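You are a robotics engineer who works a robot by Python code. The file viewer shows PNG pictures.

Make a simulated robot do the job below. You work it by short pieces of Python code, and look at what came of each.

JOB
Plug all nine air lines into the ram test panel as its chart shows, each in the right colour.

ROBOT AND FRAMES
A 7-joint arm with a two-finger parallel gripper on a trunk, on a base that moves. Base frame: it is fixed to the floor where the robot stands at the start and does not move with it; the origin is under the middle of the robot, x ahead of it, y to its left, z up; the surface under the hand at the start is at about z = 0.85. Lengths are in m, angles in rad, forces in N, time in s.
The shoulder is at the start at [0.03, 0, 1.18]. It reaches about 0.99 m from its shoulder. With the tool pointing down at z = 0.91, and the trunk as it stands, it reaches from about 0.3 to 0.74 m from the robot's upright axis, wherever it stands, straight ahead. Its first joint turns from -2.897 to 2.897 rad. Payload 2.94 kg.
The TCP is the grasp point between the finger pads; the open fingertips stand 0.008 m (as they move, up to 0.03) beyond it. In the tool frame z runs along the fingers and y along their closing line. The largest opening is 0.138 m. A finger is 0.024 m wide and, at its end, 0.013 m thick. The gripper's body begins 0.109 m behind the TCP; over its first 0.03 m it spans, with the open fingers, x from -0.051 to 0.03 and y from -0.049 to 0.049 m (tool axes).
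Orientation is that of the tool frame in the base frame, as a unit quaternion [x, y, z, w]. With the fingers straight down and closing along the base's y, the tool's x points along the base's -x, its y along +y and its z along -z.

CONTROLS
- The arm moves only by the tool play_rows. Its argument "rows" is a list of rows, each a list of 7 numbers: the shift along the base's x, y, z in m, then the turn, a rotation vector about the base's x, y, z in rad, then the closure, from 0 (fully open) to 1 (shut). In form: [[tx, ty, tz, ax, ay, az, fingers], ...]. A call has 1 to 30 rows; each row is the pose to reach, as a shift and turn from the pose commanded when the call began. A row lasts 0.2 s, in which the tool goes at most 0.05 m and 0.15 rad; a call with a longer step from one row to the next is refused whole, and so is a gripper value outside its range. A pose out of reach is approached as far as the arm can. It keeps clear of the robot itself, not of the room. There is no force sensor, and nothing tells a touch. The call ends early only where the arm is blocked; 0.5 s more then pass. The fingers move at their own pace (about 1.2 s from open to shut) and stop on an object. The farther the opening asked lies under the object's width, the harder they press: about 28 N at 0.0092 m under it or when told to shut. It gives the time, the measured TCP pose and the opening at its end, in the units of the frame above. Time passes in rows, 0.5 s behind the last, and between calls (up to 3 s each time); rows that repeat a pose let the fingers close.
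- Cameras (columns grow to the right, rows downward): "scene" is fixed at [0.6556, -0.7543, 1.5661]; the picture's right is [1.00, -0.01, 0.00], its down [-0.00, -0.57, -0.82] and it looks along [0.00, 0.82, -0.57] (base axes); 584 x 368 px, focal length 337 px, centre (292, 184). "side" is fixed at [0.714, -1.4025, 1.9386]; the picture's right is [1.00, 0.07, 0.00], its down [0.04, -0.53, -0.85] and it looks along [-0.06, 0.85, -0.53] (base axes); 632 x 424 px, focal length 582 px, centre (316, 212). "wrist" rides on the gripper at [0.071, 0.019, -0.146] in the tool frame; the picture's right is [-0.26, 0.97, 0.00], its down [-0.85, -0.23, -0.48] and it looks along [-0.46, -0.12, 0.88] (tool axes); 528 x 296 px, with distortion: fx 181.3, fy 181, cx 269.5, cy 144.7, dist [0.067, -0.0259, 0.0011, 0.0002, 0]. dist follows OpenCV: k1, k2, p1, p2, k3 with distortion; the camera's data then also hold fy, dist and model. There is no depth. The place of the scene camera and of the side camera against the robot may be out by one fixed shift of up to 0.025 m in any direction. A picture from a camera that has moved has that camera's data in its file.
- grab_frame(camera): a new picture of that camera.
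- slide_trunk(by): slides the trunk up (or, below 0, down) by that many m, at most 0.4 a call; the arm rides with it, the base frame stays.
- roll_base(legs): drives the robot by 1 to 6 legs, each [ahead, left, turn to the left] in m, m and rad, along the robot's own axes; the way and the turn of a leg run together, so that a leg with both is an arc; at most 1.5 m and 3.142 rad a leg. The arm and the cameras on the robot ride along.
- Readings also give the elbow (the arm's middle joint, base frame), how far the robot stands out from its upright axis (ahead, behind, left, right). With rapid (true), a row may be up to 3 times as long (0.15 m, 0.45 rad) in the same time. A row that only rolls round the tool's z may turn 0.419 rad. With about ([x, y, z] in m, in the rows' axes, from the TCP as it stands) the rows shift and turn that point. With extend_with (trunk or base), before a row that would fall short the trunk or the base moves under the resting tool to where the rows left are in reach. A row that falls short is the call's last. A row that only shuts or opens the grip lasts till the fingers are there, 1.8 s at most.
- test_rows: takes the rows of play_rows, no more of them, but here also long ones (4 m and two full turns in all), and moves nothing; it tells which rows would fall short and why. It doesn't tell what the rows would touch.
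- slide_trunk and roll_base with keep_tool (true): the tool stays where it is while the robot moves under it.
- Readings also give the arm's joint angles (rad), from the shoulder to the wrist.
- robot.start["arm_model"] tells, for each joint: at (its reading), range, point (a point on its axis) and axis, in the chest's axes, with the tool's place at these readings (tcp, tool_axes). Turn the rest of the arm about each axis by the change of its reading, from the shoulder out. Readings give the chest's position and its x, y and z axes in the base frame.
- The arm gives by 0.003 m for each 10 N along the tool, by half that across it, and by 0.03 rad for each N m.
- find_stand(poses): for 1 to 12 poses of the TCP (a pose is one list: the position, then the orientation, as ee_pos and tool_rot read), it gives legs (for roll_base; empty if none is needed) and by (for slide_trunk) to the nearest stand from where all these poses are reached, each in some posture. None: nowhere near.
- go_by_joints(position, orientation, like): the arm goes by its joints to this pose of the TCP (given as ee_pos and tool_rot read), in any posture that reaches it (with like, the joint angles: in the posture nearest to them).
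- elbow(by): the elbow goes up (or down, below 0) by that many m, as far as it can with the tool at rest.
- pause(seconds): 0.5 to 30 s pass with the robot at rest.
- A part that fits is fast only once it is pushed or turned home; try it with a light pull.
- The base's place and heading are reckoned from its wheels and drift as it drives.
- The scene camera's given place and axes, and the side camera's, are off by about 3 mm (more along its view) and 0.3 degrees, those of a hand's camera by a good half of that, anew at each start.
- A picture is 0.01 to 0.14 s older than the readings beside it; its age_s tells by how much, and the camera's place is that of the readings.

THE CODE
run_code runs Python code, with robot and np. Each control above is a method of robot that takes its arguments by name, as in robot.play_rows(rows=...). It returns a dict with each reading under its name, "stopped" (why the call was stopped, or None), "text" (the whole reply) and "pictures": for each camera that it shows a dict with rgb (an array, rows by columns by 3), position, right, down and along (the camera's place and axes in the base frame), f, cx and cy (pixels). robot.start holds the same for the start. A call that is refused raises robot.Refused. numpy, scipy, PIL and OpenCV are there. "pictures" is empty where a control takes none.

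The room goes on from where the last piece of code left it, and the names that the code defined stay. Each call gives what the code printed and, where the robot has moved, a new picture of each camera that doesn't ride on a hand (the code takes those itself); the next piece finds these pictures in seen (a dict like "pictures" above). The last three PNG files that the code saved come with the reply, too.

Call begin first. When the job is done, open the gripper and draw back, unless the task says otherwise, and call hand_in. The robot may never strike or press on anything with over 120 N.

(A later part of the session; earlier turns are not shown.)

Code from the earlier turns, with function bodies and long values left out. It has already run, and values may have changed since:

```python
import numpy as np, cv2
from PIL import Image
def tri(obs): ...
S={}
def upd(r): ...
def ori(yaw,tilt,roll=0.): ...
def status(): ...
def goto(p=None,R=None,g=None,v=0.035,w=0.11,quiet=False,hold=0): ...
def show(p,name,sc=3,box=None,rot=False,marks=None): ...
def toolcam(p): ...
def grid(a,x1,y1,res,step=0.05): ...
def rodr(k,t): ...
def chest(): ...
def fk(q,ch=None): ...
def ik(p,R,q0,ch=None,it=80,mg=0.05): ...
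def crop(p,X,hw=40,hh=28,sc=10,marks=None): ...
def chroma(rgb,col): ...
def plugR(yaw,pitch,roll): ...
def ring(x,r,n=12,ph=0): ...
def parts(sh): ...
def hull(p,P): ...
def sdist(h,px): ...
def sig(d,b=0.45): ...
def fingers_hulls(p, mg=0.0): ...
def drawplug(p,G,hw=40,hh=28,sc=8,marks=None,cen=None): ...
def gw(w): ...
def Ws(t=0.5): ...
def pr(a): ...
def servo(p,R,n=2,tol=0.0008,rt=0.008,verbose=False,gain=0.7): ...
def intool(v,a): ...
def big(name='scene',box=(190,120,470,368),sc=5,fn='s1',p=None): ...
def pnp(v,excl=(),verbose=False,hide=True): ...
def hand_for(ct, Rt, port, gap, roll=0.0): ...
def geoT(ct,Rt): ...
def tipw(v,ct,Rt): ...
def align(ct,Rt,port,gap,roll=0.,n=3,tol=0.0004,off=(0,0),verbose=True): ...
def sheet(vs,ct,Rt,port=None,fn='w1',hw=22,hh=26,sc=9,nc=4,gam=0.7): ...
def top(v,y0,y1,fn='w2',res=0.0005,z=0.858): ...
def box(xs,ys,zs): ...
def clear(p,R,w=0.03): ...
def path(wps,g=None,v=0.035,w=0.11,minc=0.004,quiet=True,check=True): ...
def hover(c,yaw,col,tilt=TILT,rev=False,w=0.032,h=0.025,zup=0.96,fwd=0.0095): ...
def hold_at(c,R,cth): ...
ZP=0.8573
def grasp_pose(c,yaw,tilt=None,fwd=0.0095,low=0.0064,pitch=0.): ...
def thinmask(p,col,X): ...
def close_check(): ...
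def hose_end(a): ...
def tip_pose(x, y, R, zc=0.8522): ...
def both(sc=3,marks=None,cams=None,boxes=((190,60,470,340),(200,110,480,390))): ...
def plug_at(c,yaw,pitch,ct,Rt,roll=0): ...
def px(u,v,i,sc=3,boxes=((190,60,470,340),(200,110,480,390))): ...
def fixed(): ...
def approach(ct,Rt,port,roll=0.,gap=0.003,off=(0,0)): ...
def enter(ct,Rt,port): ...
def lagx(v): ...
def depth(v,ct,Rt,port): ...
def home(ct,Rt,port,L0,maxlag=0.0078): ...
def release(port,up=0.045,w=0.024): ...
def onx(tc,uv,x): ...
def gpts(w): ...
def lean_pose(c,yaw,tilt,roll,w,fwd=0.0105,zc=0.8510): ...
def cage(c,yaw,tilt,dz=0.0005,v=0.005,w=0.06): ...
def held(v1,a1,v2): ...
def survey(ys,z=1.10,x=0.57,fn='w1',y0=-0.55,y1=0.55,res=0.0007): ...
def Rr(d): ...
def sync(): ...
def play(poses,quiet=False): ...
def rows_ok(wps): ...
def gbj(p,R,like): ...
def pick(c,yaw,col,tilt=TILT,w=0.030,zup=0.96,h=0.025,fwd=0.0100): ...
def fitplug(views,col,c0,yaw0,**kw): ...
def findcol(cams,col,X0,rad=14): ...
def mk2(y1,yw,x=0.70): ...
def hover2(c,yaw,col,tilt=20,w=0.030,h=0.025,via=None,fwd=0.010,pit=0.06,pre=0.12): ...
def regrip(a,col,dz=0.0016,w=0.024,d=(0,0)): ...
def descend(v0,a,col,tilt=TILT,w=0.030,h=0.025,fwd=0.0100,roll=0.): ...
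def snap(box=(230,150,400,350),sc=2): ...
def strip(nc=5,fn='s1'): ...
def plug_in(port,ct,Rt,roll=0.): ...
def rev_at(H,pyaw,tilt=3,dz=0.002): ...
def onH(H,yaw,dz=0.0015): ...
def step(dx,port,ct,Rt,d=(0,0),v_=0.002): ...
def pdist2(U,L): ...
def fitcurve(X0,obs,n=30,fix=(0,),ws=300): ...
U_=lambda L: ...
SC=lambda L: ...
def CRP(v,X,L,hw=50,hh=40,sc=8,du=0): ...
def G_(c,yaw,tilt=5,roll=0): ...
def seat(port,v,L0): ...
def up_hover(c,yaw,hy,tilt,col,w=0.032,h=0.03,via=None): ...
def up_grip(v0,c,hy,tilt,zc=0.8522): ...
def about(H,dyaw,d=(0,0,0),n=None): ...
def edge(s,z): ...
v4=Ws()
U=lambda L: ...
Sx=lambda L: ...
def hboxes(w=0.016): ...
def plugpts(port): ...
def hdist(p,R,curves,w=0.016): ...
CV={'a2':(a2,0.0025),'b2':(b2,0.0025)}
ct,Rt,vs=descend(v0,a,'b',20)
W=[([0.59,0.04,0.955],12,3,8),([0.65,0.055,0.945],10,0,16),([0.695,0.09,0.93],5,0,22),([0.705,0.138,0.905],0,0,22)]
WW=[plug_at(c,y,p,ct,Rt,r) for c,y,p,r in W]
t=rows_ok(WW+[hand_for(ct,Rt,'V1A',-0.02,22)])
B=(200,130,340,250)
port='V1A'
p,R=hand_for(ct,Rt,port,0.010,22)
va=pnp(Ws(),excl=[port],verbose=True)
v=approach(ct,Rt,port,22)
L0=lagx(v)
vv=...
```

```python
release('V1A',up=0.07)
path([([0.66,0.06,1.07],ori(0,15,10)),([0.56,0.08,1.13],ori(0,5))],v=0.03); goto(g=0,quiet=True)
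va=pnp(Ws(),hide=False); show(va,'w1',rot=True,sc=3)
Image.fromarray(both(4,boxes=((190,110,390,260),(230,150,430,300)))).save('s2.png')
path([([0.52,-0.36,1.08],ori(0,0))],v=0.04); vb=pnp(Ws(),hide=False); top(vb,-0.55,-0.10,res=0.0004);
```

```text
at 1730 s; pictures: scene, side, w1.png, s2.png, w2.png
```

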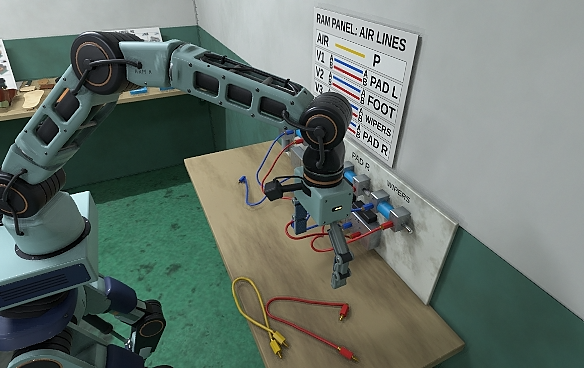

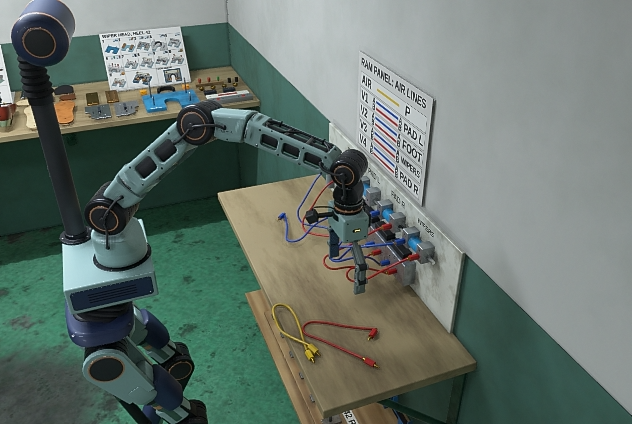

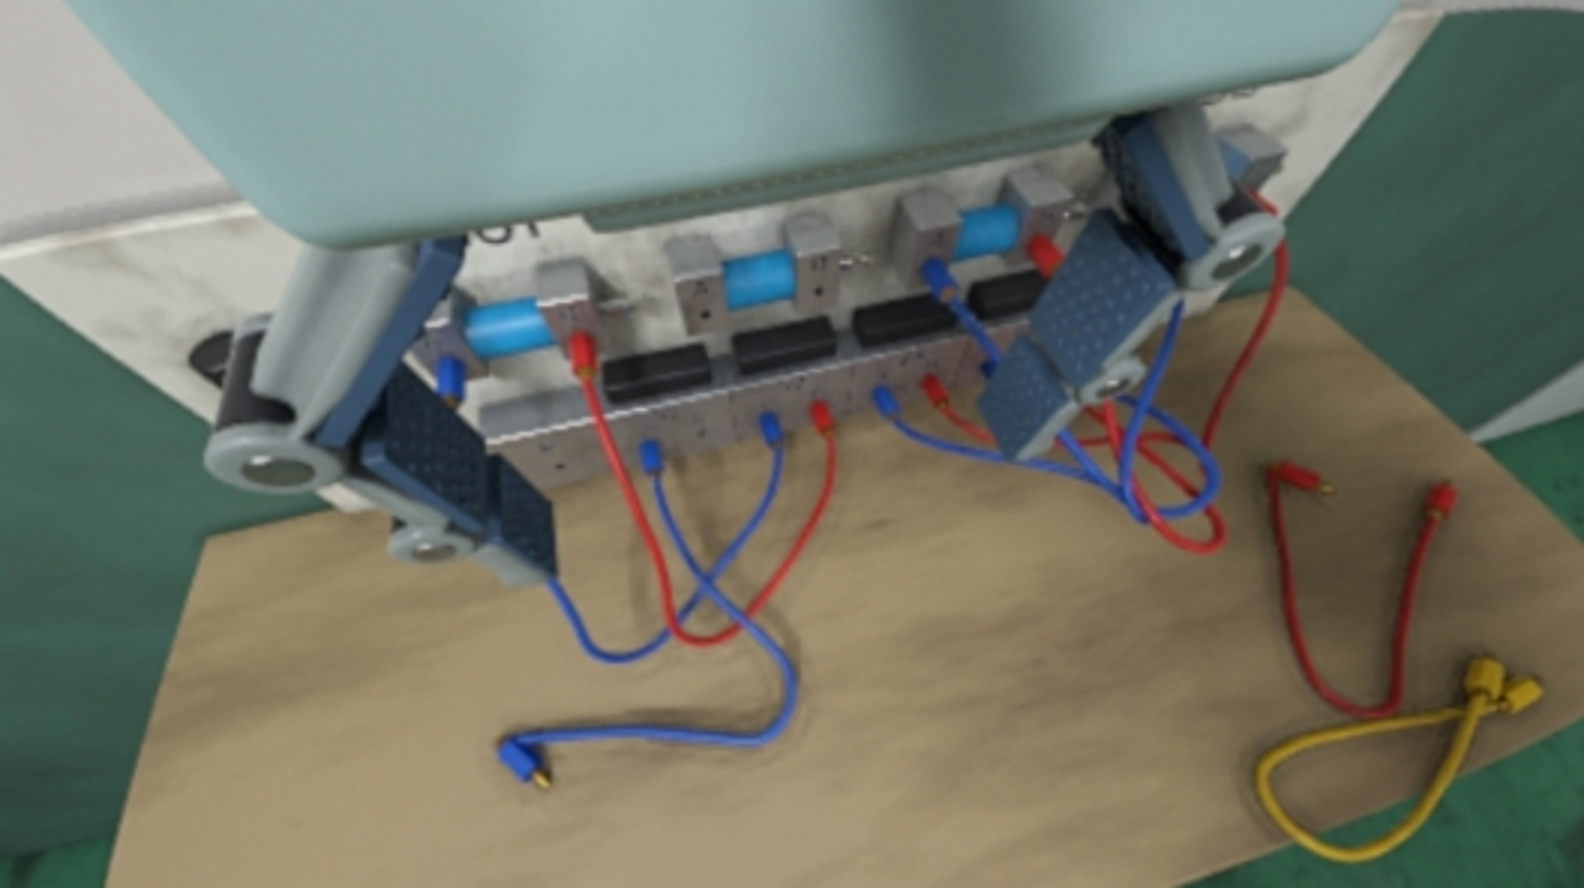

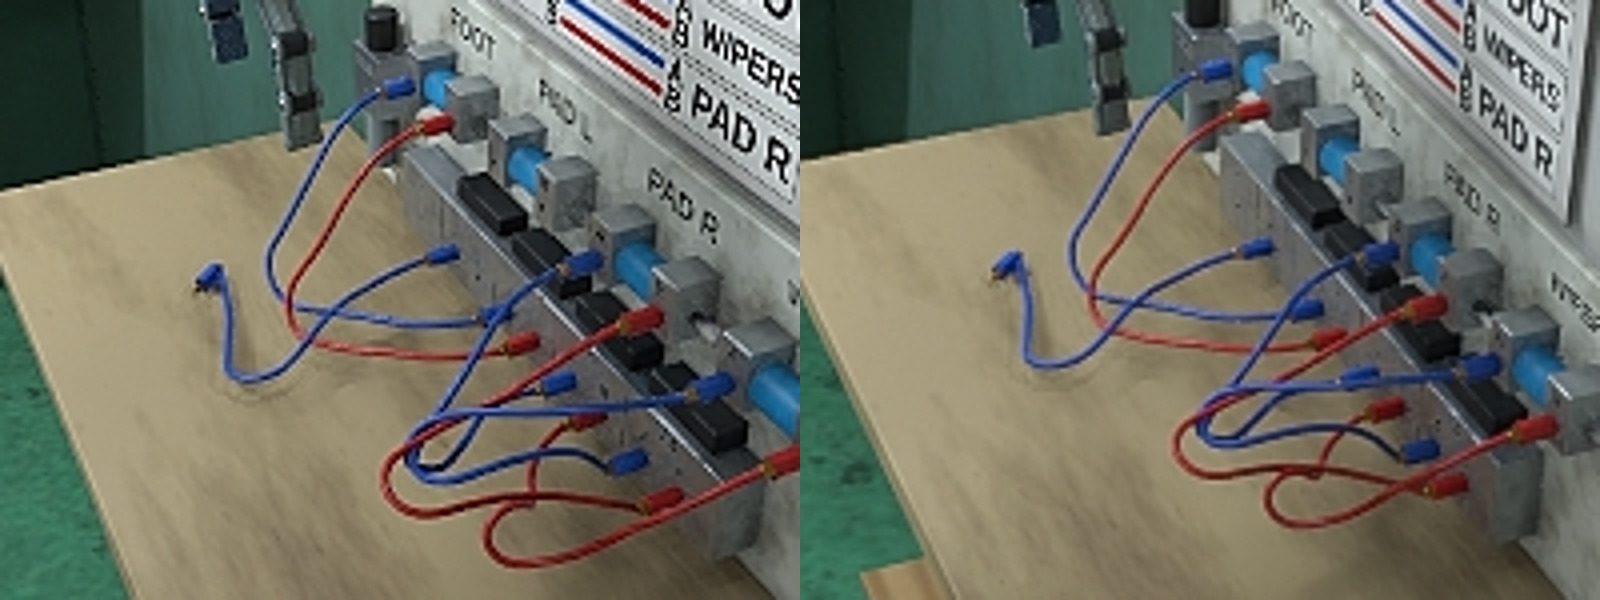

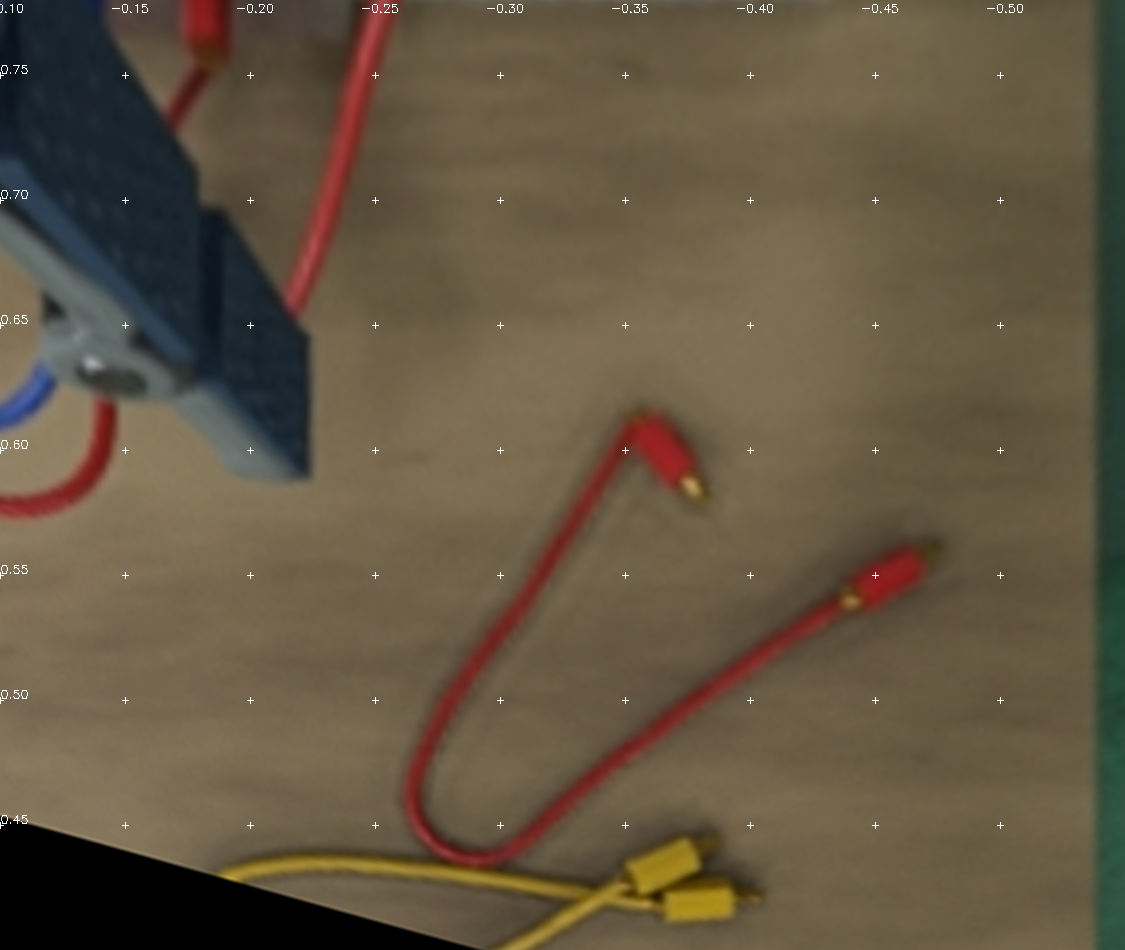

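```python
v0,a=up_hover([0.597,-0.368],-143,37,5,'r',w=0.027,via=[([0.57,-0.38,1.04],ori(30,5))])
```

```text
clear (0.037, 'kn')
c=[ 0.5993 -0.3646  0.8573] ypr=[-137.8    0.    -0.1] 0.102 t=1735.8 p=[ 0.5944 -0.3699  0.9135] err_mm=[-0.5 -0.3  0.4] roterr=[ 0.001  0.001 -0.001] w=0.0272 q=[ 0.57  1.08 -0.11  0.92  0.2   1.13 -1.34]
at 1736 s; pictures: scene, side, w1.png, w2.png
```

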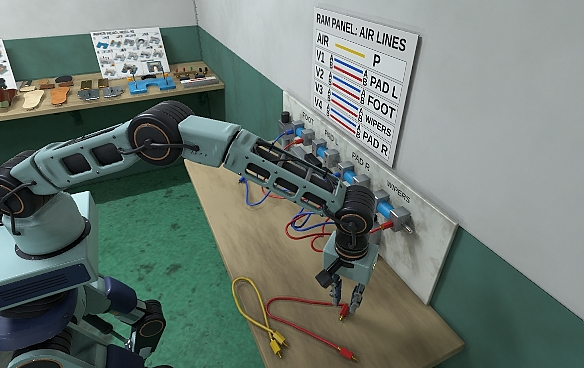

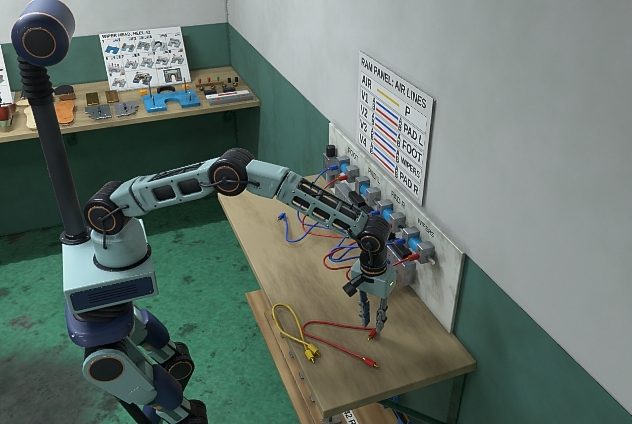

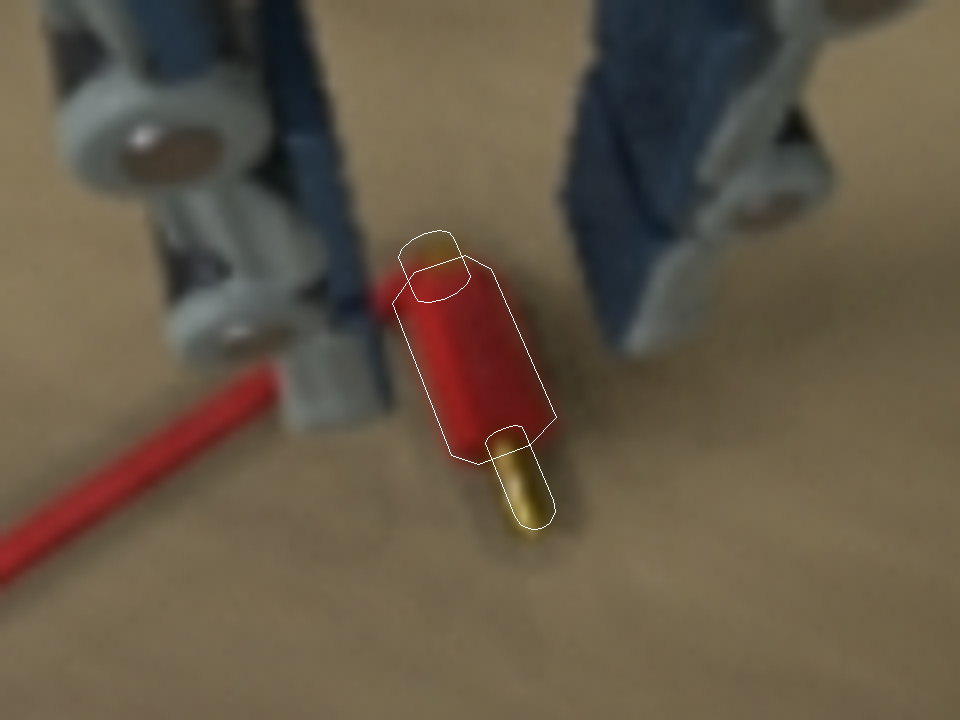

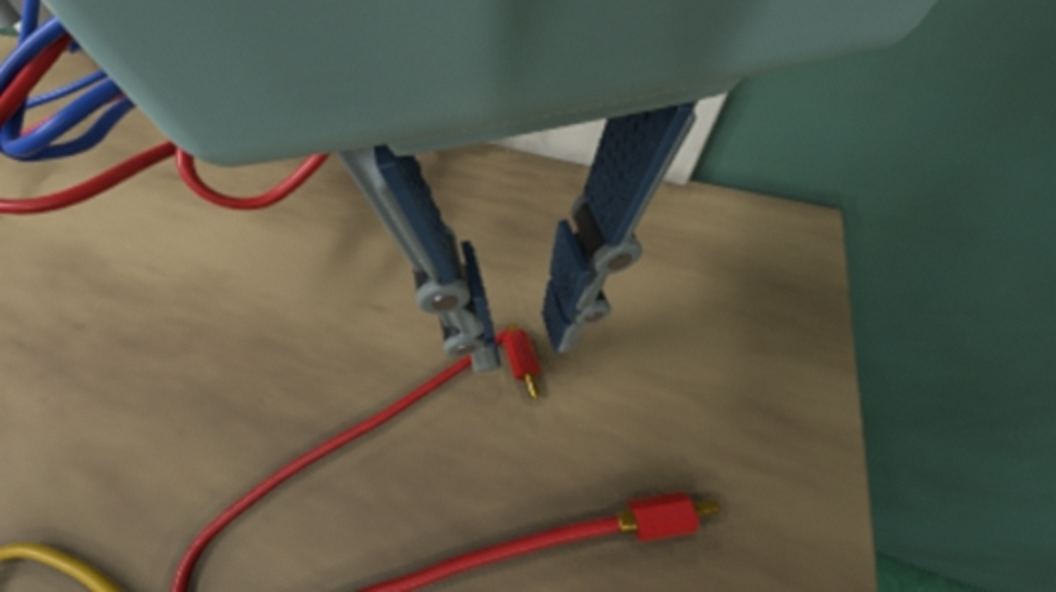

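```python
yw=-142; u=np.array([np.cos(np.radians(yw)),np.sin(np.radians(yw))]); c=a[:2]+[0,-0.0005]; H=c-0.02*u
v1,v2=up_grip(v0,c+0.004*u,yw+180,5)
goto(S['cp']+[0,0,0.001],quiet=True)
for dy in (95,85,75):
    W=about(H,dy,(-0.008,-0.035,0)); t=rows_ok(W); print(dy,t[:80])
    if 'every row' in t: break
path(W,v=0.01,w=0.08,minc=0.001); v3=Ws(); print(status())
goto(g=gw(0.03),quiet=True); goto(S['cp']+[0,0,0.04],quiet=True,v=0.015); v4=Ws()
show(v4,'w1',rot=True,sc=2); top(v4,-0.55,-0.15);
```

```text
closed t=1741.0 p=[ 0.5942 -0.3696  0.8814] err_mm=[-0.2 -1.1 -1. ] roterr=[ 0.006  0.002 -0.006] w=0.0161 q=[ 0.57  1.13 -0.1   0.92  0.2   1.08 -1.36]
95 would fall short: row 6, 7, 8, 9 (row 6: the arm is stretched; short by 0.008 m 
85 would fall short: row 5, 6, 7, 8 (row 5: the arm is stretched; short by 0.003 m 
75 would fall short: row 5, 6, 7 (row 5: the arm is stretched; short by 0.005 m and
STOPPED None | time_s: 1744.6
ee_pos: [0.8, -0.2888, 0.8819]
tool_rot: [0.816, -0.577, -0.035, -0.025]
gripper_width: 0.0161
joint angles: [0.639, 1.464, 0.021, 0.227, 0.054, 1.494, -2.121]
elbow: [0.4633, -0.2397, 1.1639]
out of reach, approached as far as the arm can: row 14 (row 14: the arm is stretched; short by 0.003 m and 0.052 rad)
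joints allow a turn about the tool's z of: [5.061, -0.873]
trunk travel left (down, up): [-0.378, 0.075]
robot x, y, heading: [0.0801, -0.1766, 0.429]
stands out: [0.655, 0.283, 0.283, 0.509]
chest position: [0.081, -0.1795, 1.1587]
chest axes: [[0.9082, 0.4186, 0.0], [-0.4186, 0.9082, 0.0], [0.0, 0.0, 1.0]]
Traceback (most recent call last):
  File "code248", line 8, in <module>
    path(W,v=0.01,w=0.08,minc=0.001); v3=Ws(); print(status())
    ~~~~^^^^^^^^^^^^^^^^^^^^^^^^^^^^
  File "code23", line 27, in path
    ok=play(ps,quiet)
  File "code58", line 14, in play
    print('STOPPED',r['stopped'],'|',r['text'][:900]); sync(); raise RuntimeError('stopped or short')
                                                               ^^^^^^^^^^^^^^^^^^^^^^^^^^^^^^^^^^^^^^
RuntimeError: stopped or short
at 1745 s; pictures: scene, side
```

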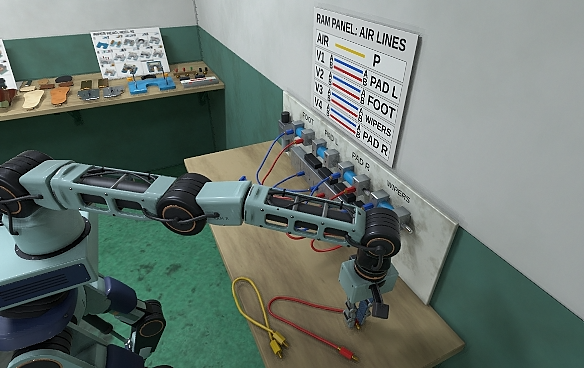

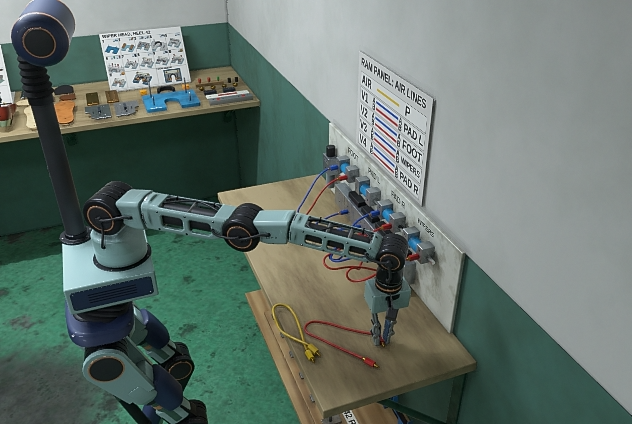

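```python
print(status())
goto(g=gw(0.028),quiet=True); goto(S['cp']+[-0.004,0.003,0.025],quiet=True,v=0.012)
path([([0.56,-0.36,0.99],ori(60,0)),([0.55,-0.37,1.0],ori(-20,5))],v=0.03); goto(g=gw(0.06),quiet=True)
v4=Ws(); print(status()); show(v4,'w1',rot=True,sc=2); top(v4,-0.55,-0.15);
```

```text
t=1744.6 p=[ 0.6069 -0.4002  0.8819] err_mm=[0. 0. 0.] roterr=[0. 0. 0.] w=0.0161 q=[ 0.64  1.46  0.02  0.23  0.05  1.49 -2.12]
t=1751.4 p=[ 0.5501 -0.3719  1.0009] err_mm=[ 0.1 -1.9  0.9] roterr=[-0.005 -0.001  0.004] w=0.06 q=[ 0.41  0.83 -0.4   1.2   0.36  1.09 -0.48]
at 1751 s; pictures: scene, side, w1.png, w2.png
```

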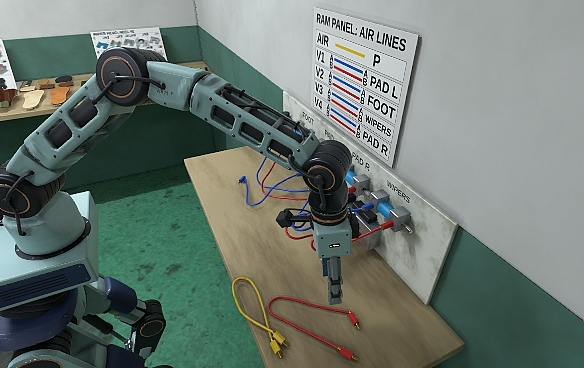

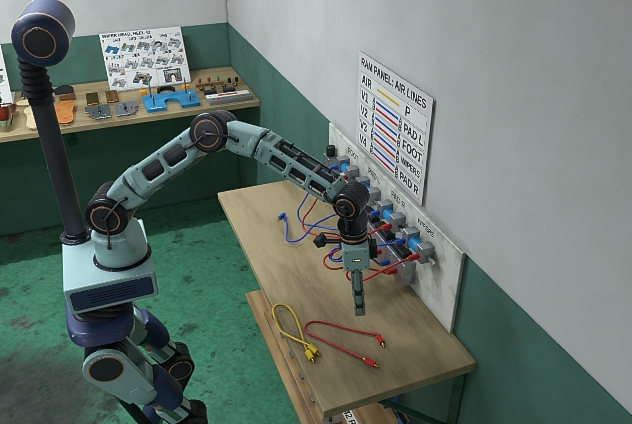

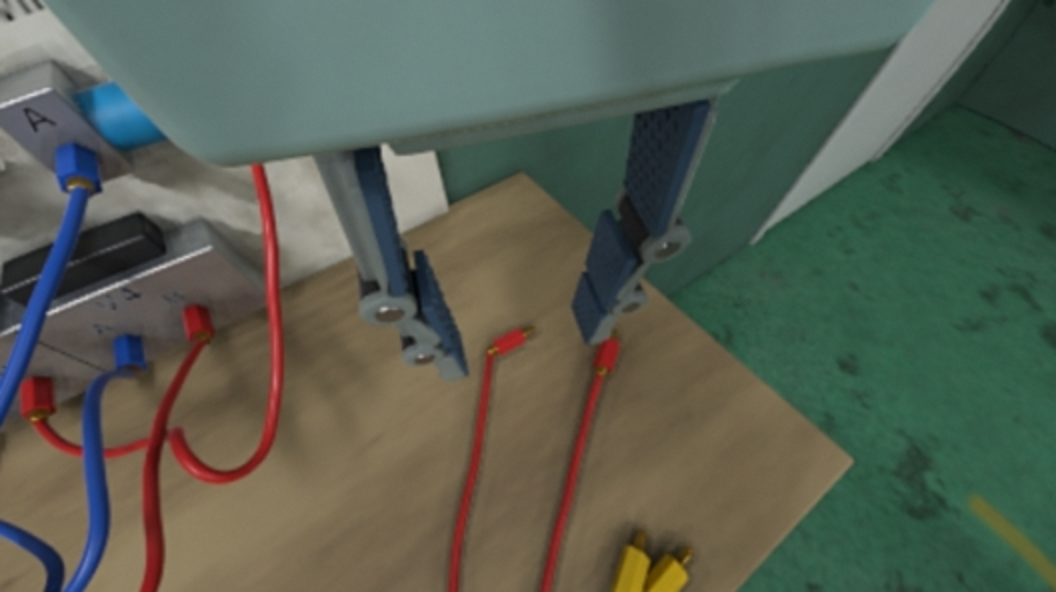

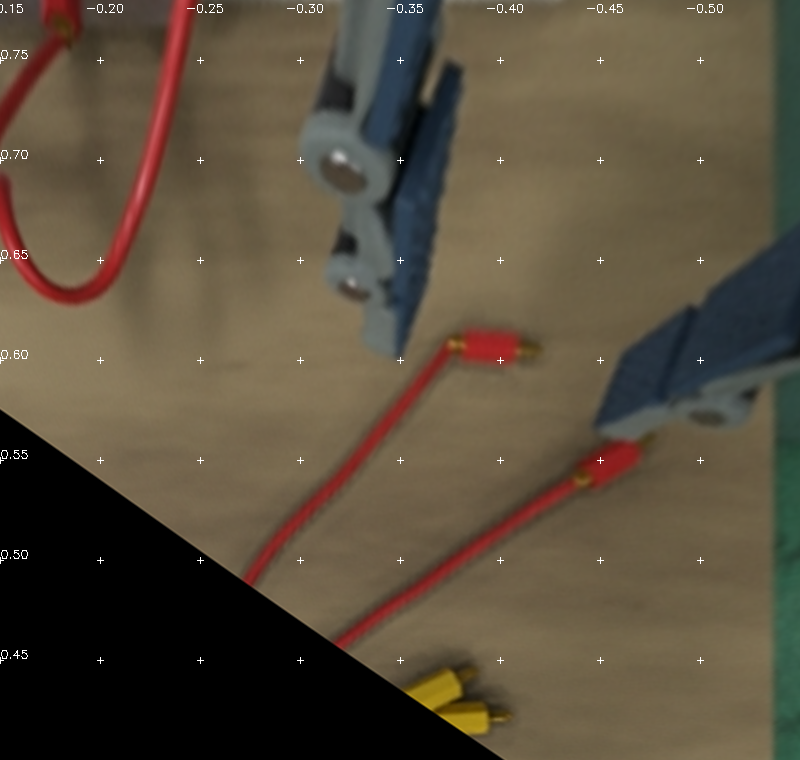

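```python
goto(g=gw(0.03),quiet=True)
v0,a,G=hover2([0.606,-0.395,ZP],-91,'r',tilt=20,pre=0.001,via=[([0.58,-0.40,0.98],ori(-80,15))])
```

```text
clear at grasp (0.0334, 'kn')
c=[ 0.6088 -0.3918  0.8573] ypr=[-94.2  -0.    0. ] 0.078 t=1756.6 p=[ 0.6065 -0.3827  0.91  ] err_mm=[0.3 0.7 1.8] roterr=[-0.002  0.002  0.004] w=0.0298 q=[ 0.11  1.16 -0.76  1.07  0.45  0.93  0.91]
at 1757 s; pictures: scene, side, w1.png, w2.png
```

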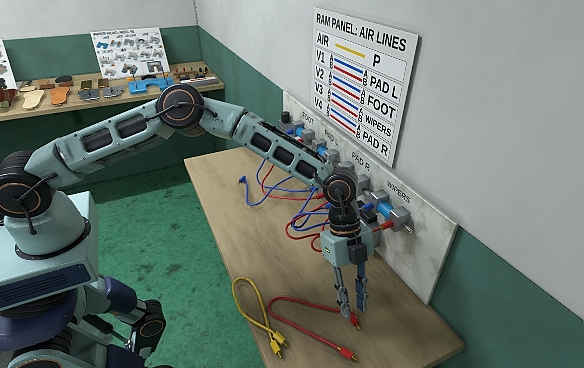

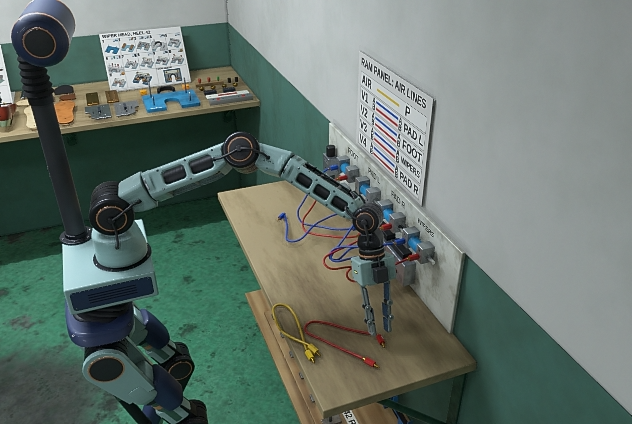

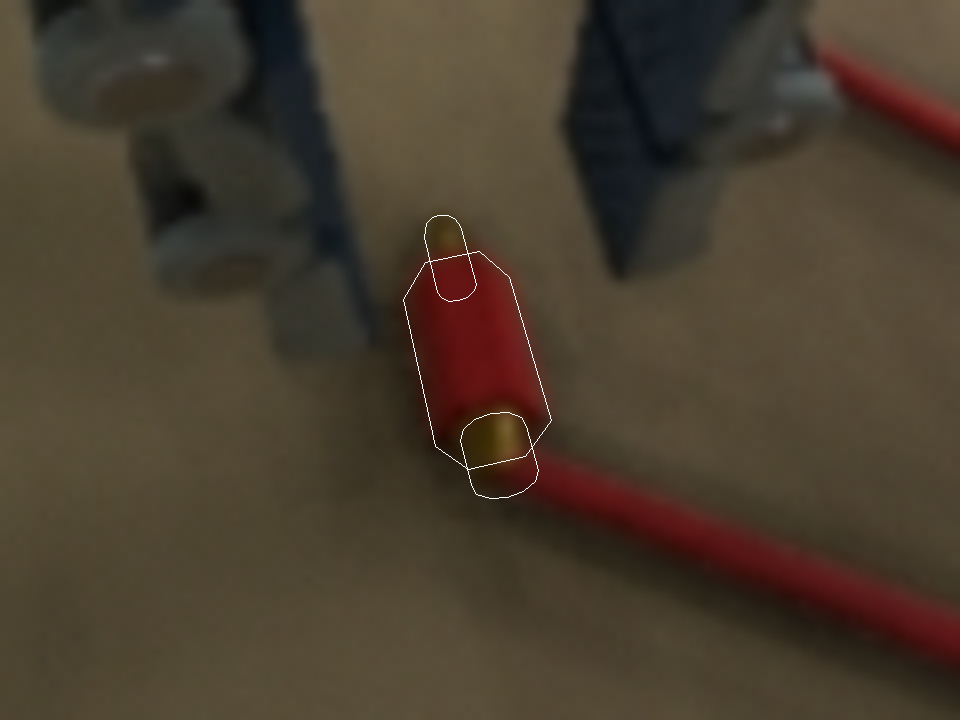

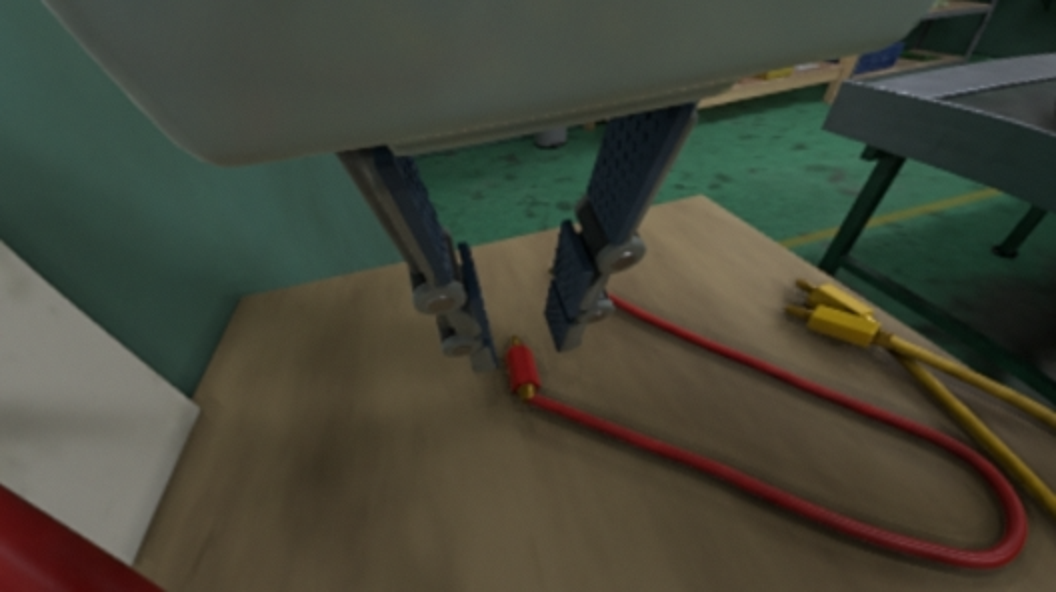

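```python
a[3]=np.radians(-93)
ct,Rt,vs=descend(v0,a,'r',20); print(ct)
H=a[:2]-0.02*np.array([np.cos(a[3]),np.sin(a[3])])
W=[onH(H+[0.002,-0.002],y) for y in (-80,-65,-50,-40)]; t=rows_ok(W); print(t)
if 'every row' in t:
    path(W,v=0.008,w=0.07,minc=0.001); v=Ws(); vs.append(v); top(v,-0.55,-0.15)
sheet(vs,ct,Rt,fn='w1'); print(status())
```

```text
low c=[ 0.6097 -0.3914  0.8573] ypr=[-94.1  -0.    0.1] 0.1 corner z 0.8508 [-0.0018  0.0008  0.0281]
closed t=1760.0 p=[ 0.6082 -0.379   0.8827] err_mm=[-1.1  2.3  1.1] roterr=[-0.002  0.003  0.006] w=0.0164 q=[ 0.1   1.22 -0.78  1.04  0.49  0.92  0.95]
[-0.0018  0.0008  0.0281]
every row is in reach
t=1763.9 p=[ 0.618  -0.3792  0.886 ] err_mm=[0.1 0.8 1.4] roterr=[-0.004  0.001  0.005] w=0.0164 q=[ 0.35  0.98 -0.34  1.3   0.4   0.56 -0.11]
at 1764 s; pictures: scene, side, w2.png, w1.png
```

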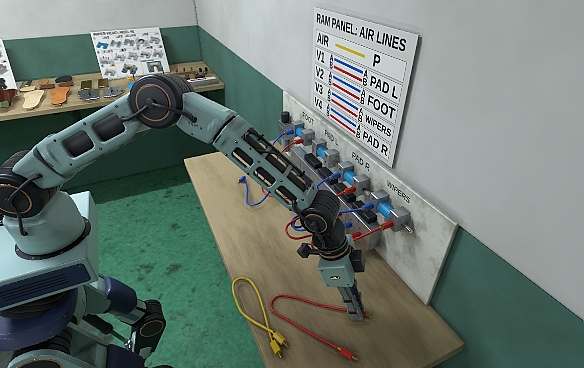

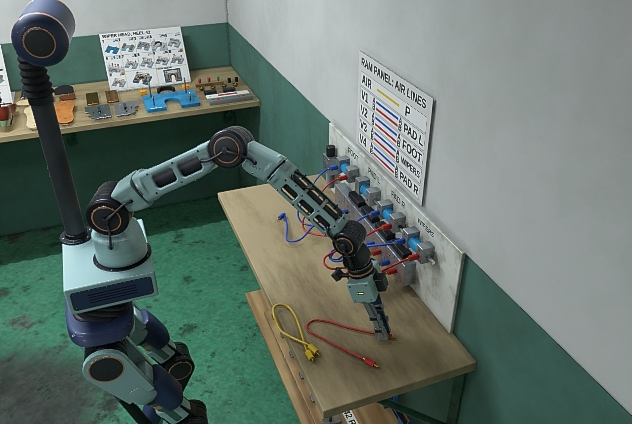

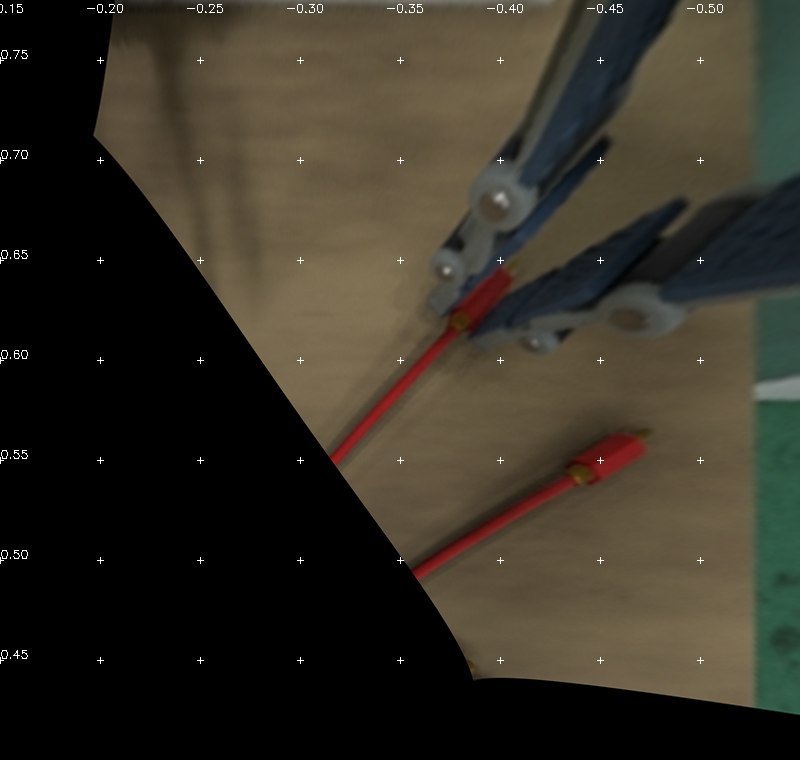

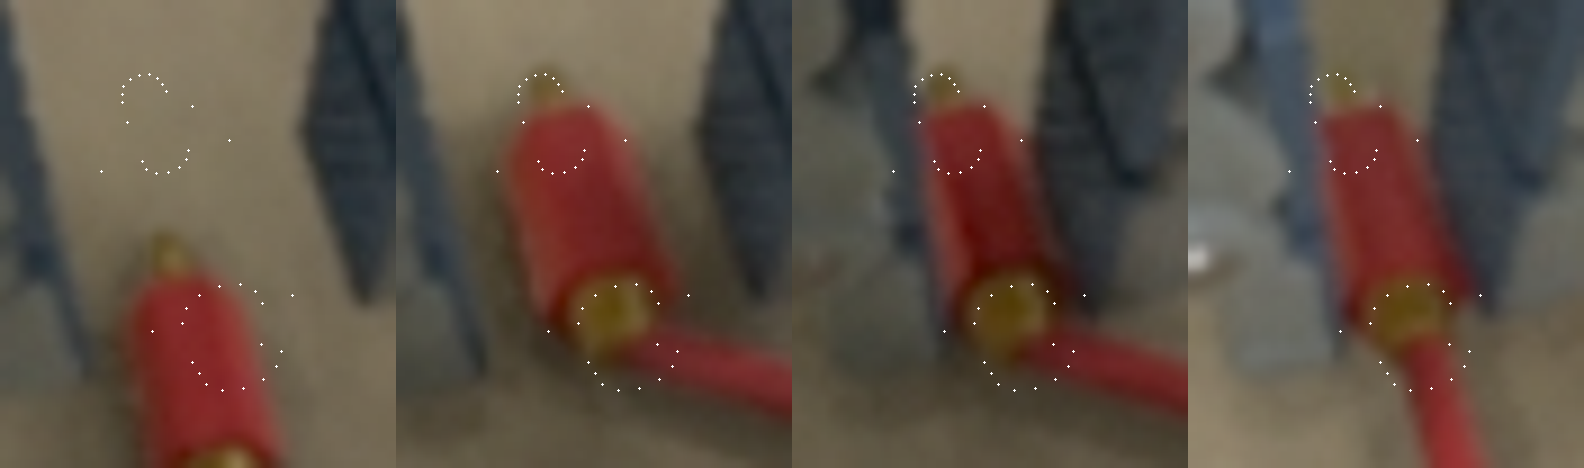

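```python
cg=v['tp']+v['tR']@ct
goto(S['cp']-[0,0,0.002],quiet=True); goto(g=gw(0.03),quiet=True); goto(S['cp']+[0,0,0.02],quiet=True,v=0.012)
v0=Ws(); a,e,G=fitplug([v0],'r',[cg[0],cg[1],ZP],-43,sd=(.01,.01,.0002,.3,.005,.02),iters=(2.5,1.5,0.8,0.5)); print(pr(a),round(e,3))
Image.fromarray(drawplug(v0,G,60,45,8)).save('w2.png')
ct,Rt,vs=descend(v0,a,'r',20); print(ct); sheet(vs,ct,Rt,fn='w1');
```

```text
c=[ 0.6261 -0.3862  0.8573] ypr=[-40.7  -0.    0.1] 0.071
low c=[ 0.6275 -0.3877  0.8573] ypr=[-40.2  -0.    0.1] 0.074 corner z 0.8502 [-0.002  -0.0002  0.0277]
closed t=1771.7 p=[ 0.619  -0.3801  0.8823] err_mm=[ 1.3 -0.5  0.5] roterr=[-0.008 -0.002  0.004] w=0.016 q=[ 0.35  0.99 -0.34  1.3   0.4   0.56 -0.09]
[-0.002   0.0008  0.0277]
at 1772 s; pictures: scene, side, w2.png, w1.png
```

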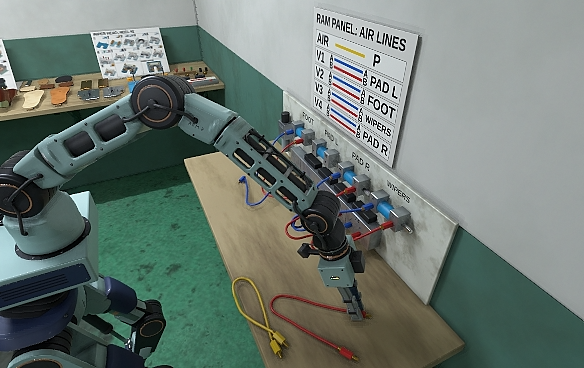

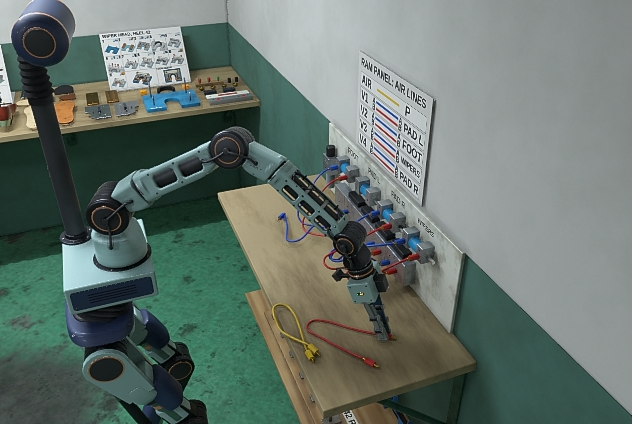

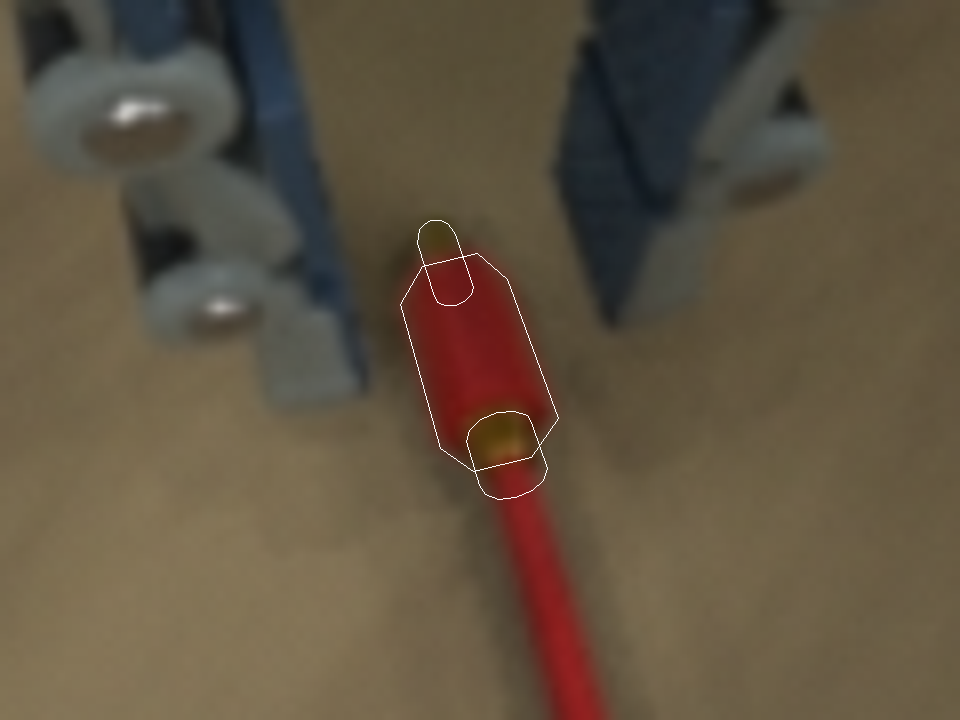

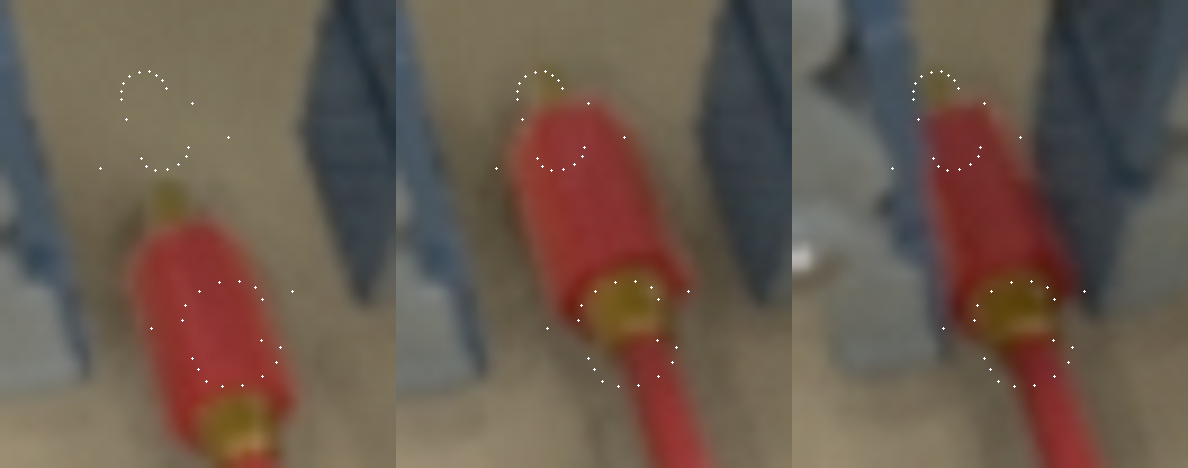

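```python
W=[([0.625,-0.385,0.89],-40,0),([0.60,-0.36,1.0],-32,8),([0.585,-0.34,1.11],-22,12),([0.575,-0.33,1.20],-15,12),([0.575,-0.32,1.26],-12,12)]
WW=[plug_at(c,y,p,ct,Rt) for c,y,p in W]; t=rows_ok(WW); print(t)
ims=[]; B=(225,170,405,368); vv=[vs[-1]]
if 'every row' in t:
    for w_ in WW:
        path([w_],v=0.010,w=0.07); vv.append(Ws()); snap(B,2)
    strip(5); print(status())
```

```text
every row is in reach
t=1786.3 p=[ 0.5578 -0.3176  1.2838] err_mm=[-0.9 -0.2  1.5] roterr=[-0.005 -0.005  0.   ] w=0.016 q=[ 0.46  0.27 -0.24  1.35  0.35  1.02 -0.56]
at 1787 s; pictures: scene, side, s1.png
```

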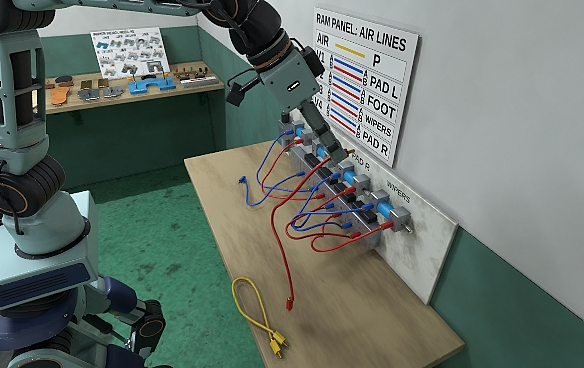

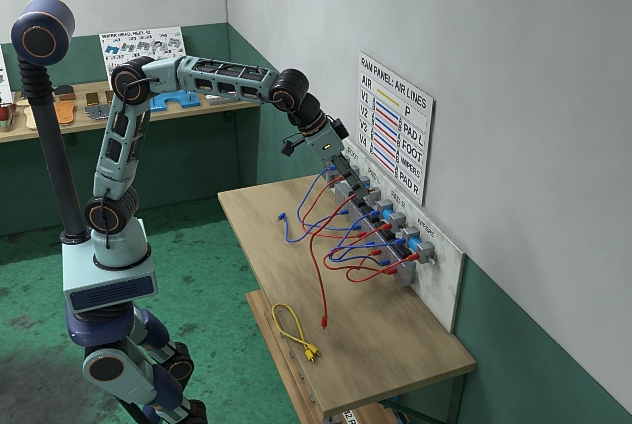

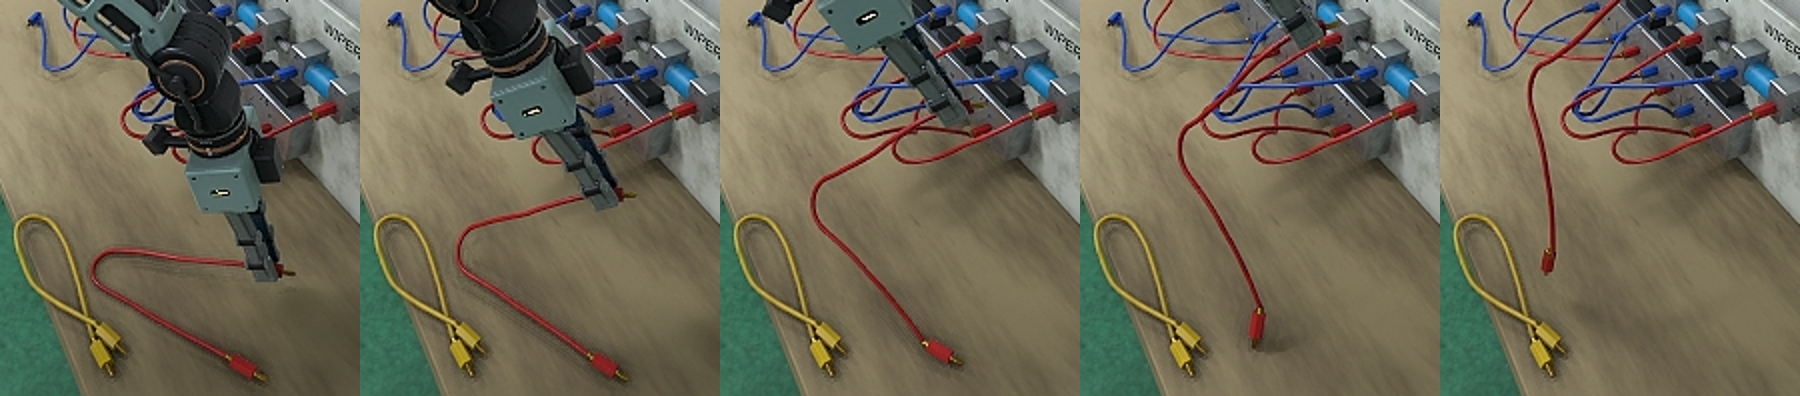

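```python
upd(robot.pause(seconds=8)); cams=fixed(); A_=both(3,cams=cams,boxes=((230,140,400,350),(265,160,435,370)))
path([plug_at([0.555,-0.2,1.265],-12,12,ct,Rt),plug_at([0.555,-0.09,1.265],-12,12,ct,Rt)],v=0.007,w=0.06); upd(robot.pause(seconds=6)); print(status())
cams=fixed(); Image.fromarray(np.vstack([A_,both(3,cams=cams,boxes=((200,80,370,290),(240,120,410,330)))])).save('s2.png')
```

```text
t=1811.5 p=[ 0.5401 -0.0866  1.2878] err_mm=[1.4 0.7 0.5] roterr=[-0.005  0.001  0.004] w=0.016 q=[ 0.12 -0.04 -0.03  1.72 -0.04  0.91  0.07]
at 1811 s; pictures: scene, side, s2.png
```

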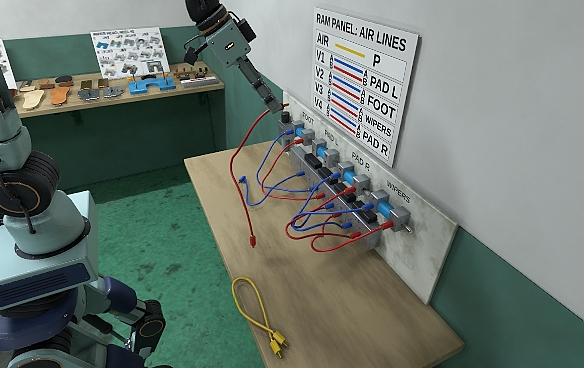

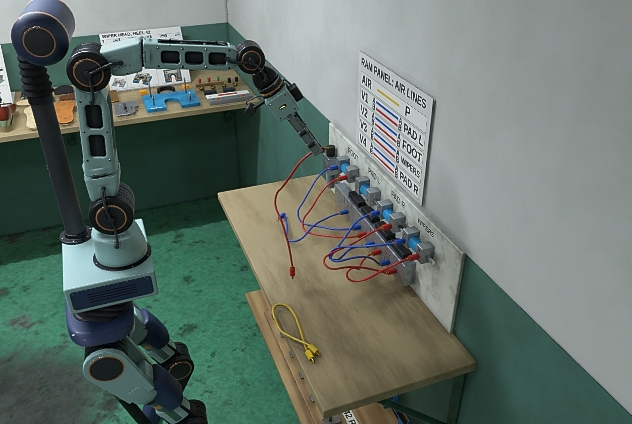

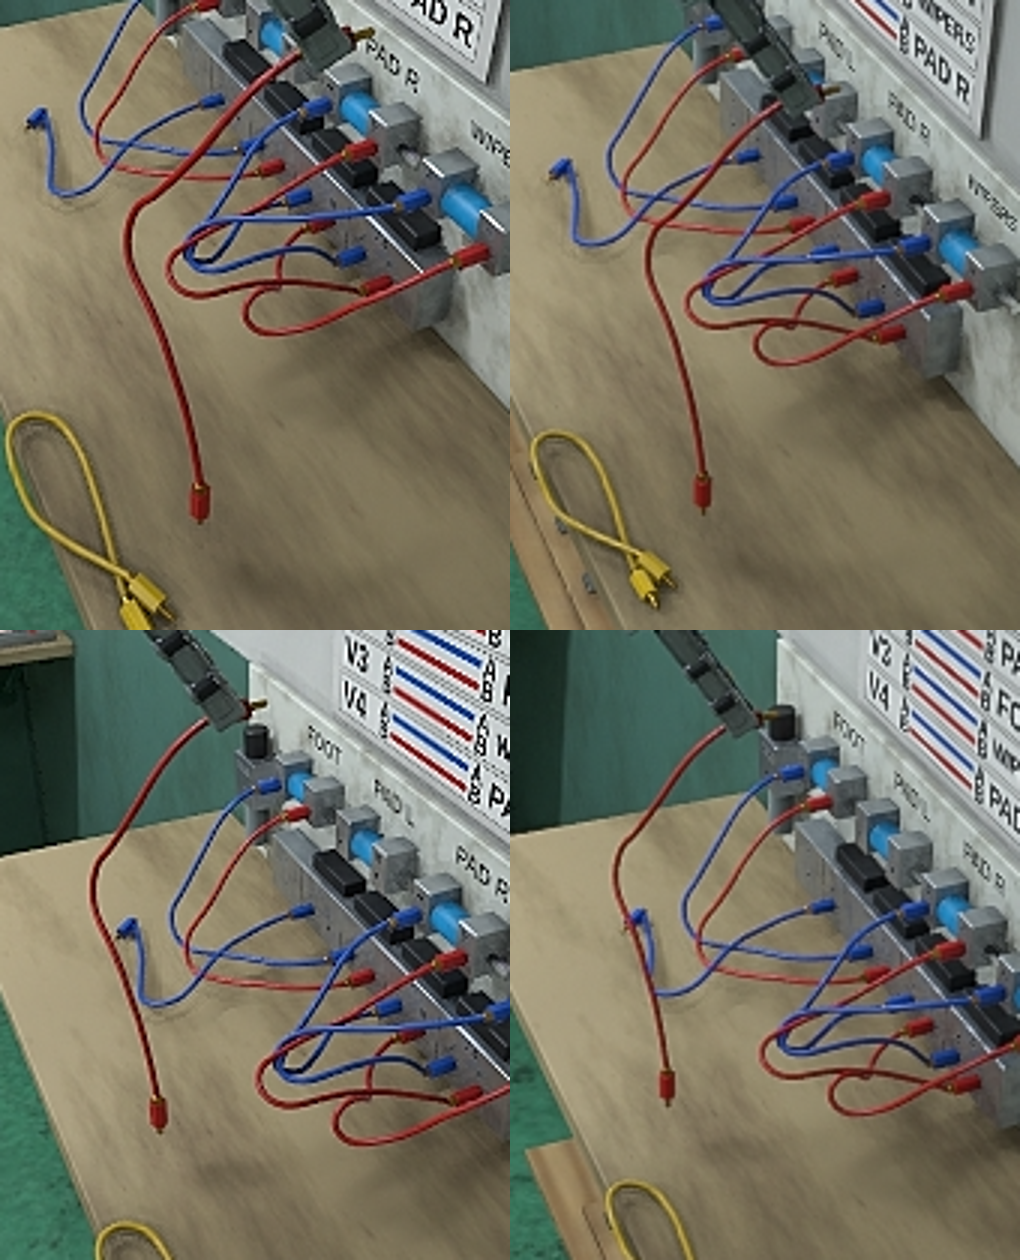

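```python
print(tri([(cams[0],(252.5,241)),(cams[1],(292.3,272))]))
W=[([0.57,-0.075,1.215],-12,12,0),([0.575,-0.06,1.17],-12,12,0),([0.58,-0.01,1.10],-10,10,0),([0.59,0.035,1.02],-5,6,3)]
WW=[plug_at(c,y,p,ct,Rt,r) for c,y,p,r in W]; t=rows_ok(WW); print(t,[hdist(p,R,CV)[:3] for p,R in WW])
ims=[]; B=(205,140,345,290)
if 'every row' in t:
    for w_ in WW:
        path([w_],v=0.006,w=0.06); vv.append(Ws()); snap(B,3)
    strip(4); print(status())
```

```text
(array([ 0.4649, -0.1143,  0.9149]), [0.001167101124810687, 0.0011671011248104675])
every row is in reach [(0.305, 'b2', 'tip'), (0.2632, 'b2', 'tip'), (0.183, 'b2', 'tip'), (0.1027, 'b2', 'tip')]
t=1825.7 p=[0.5761 0.0358 1.0441] err_mm=[0.2 1.6 0.3] roterr=[-0.002 -0.003 -0.002] w=0.016 q=[ 0.01  0.3   0.1   1.99 -0.16  0.39  0.31]
at 1826 s; pictures: scene, side, s1.png
```

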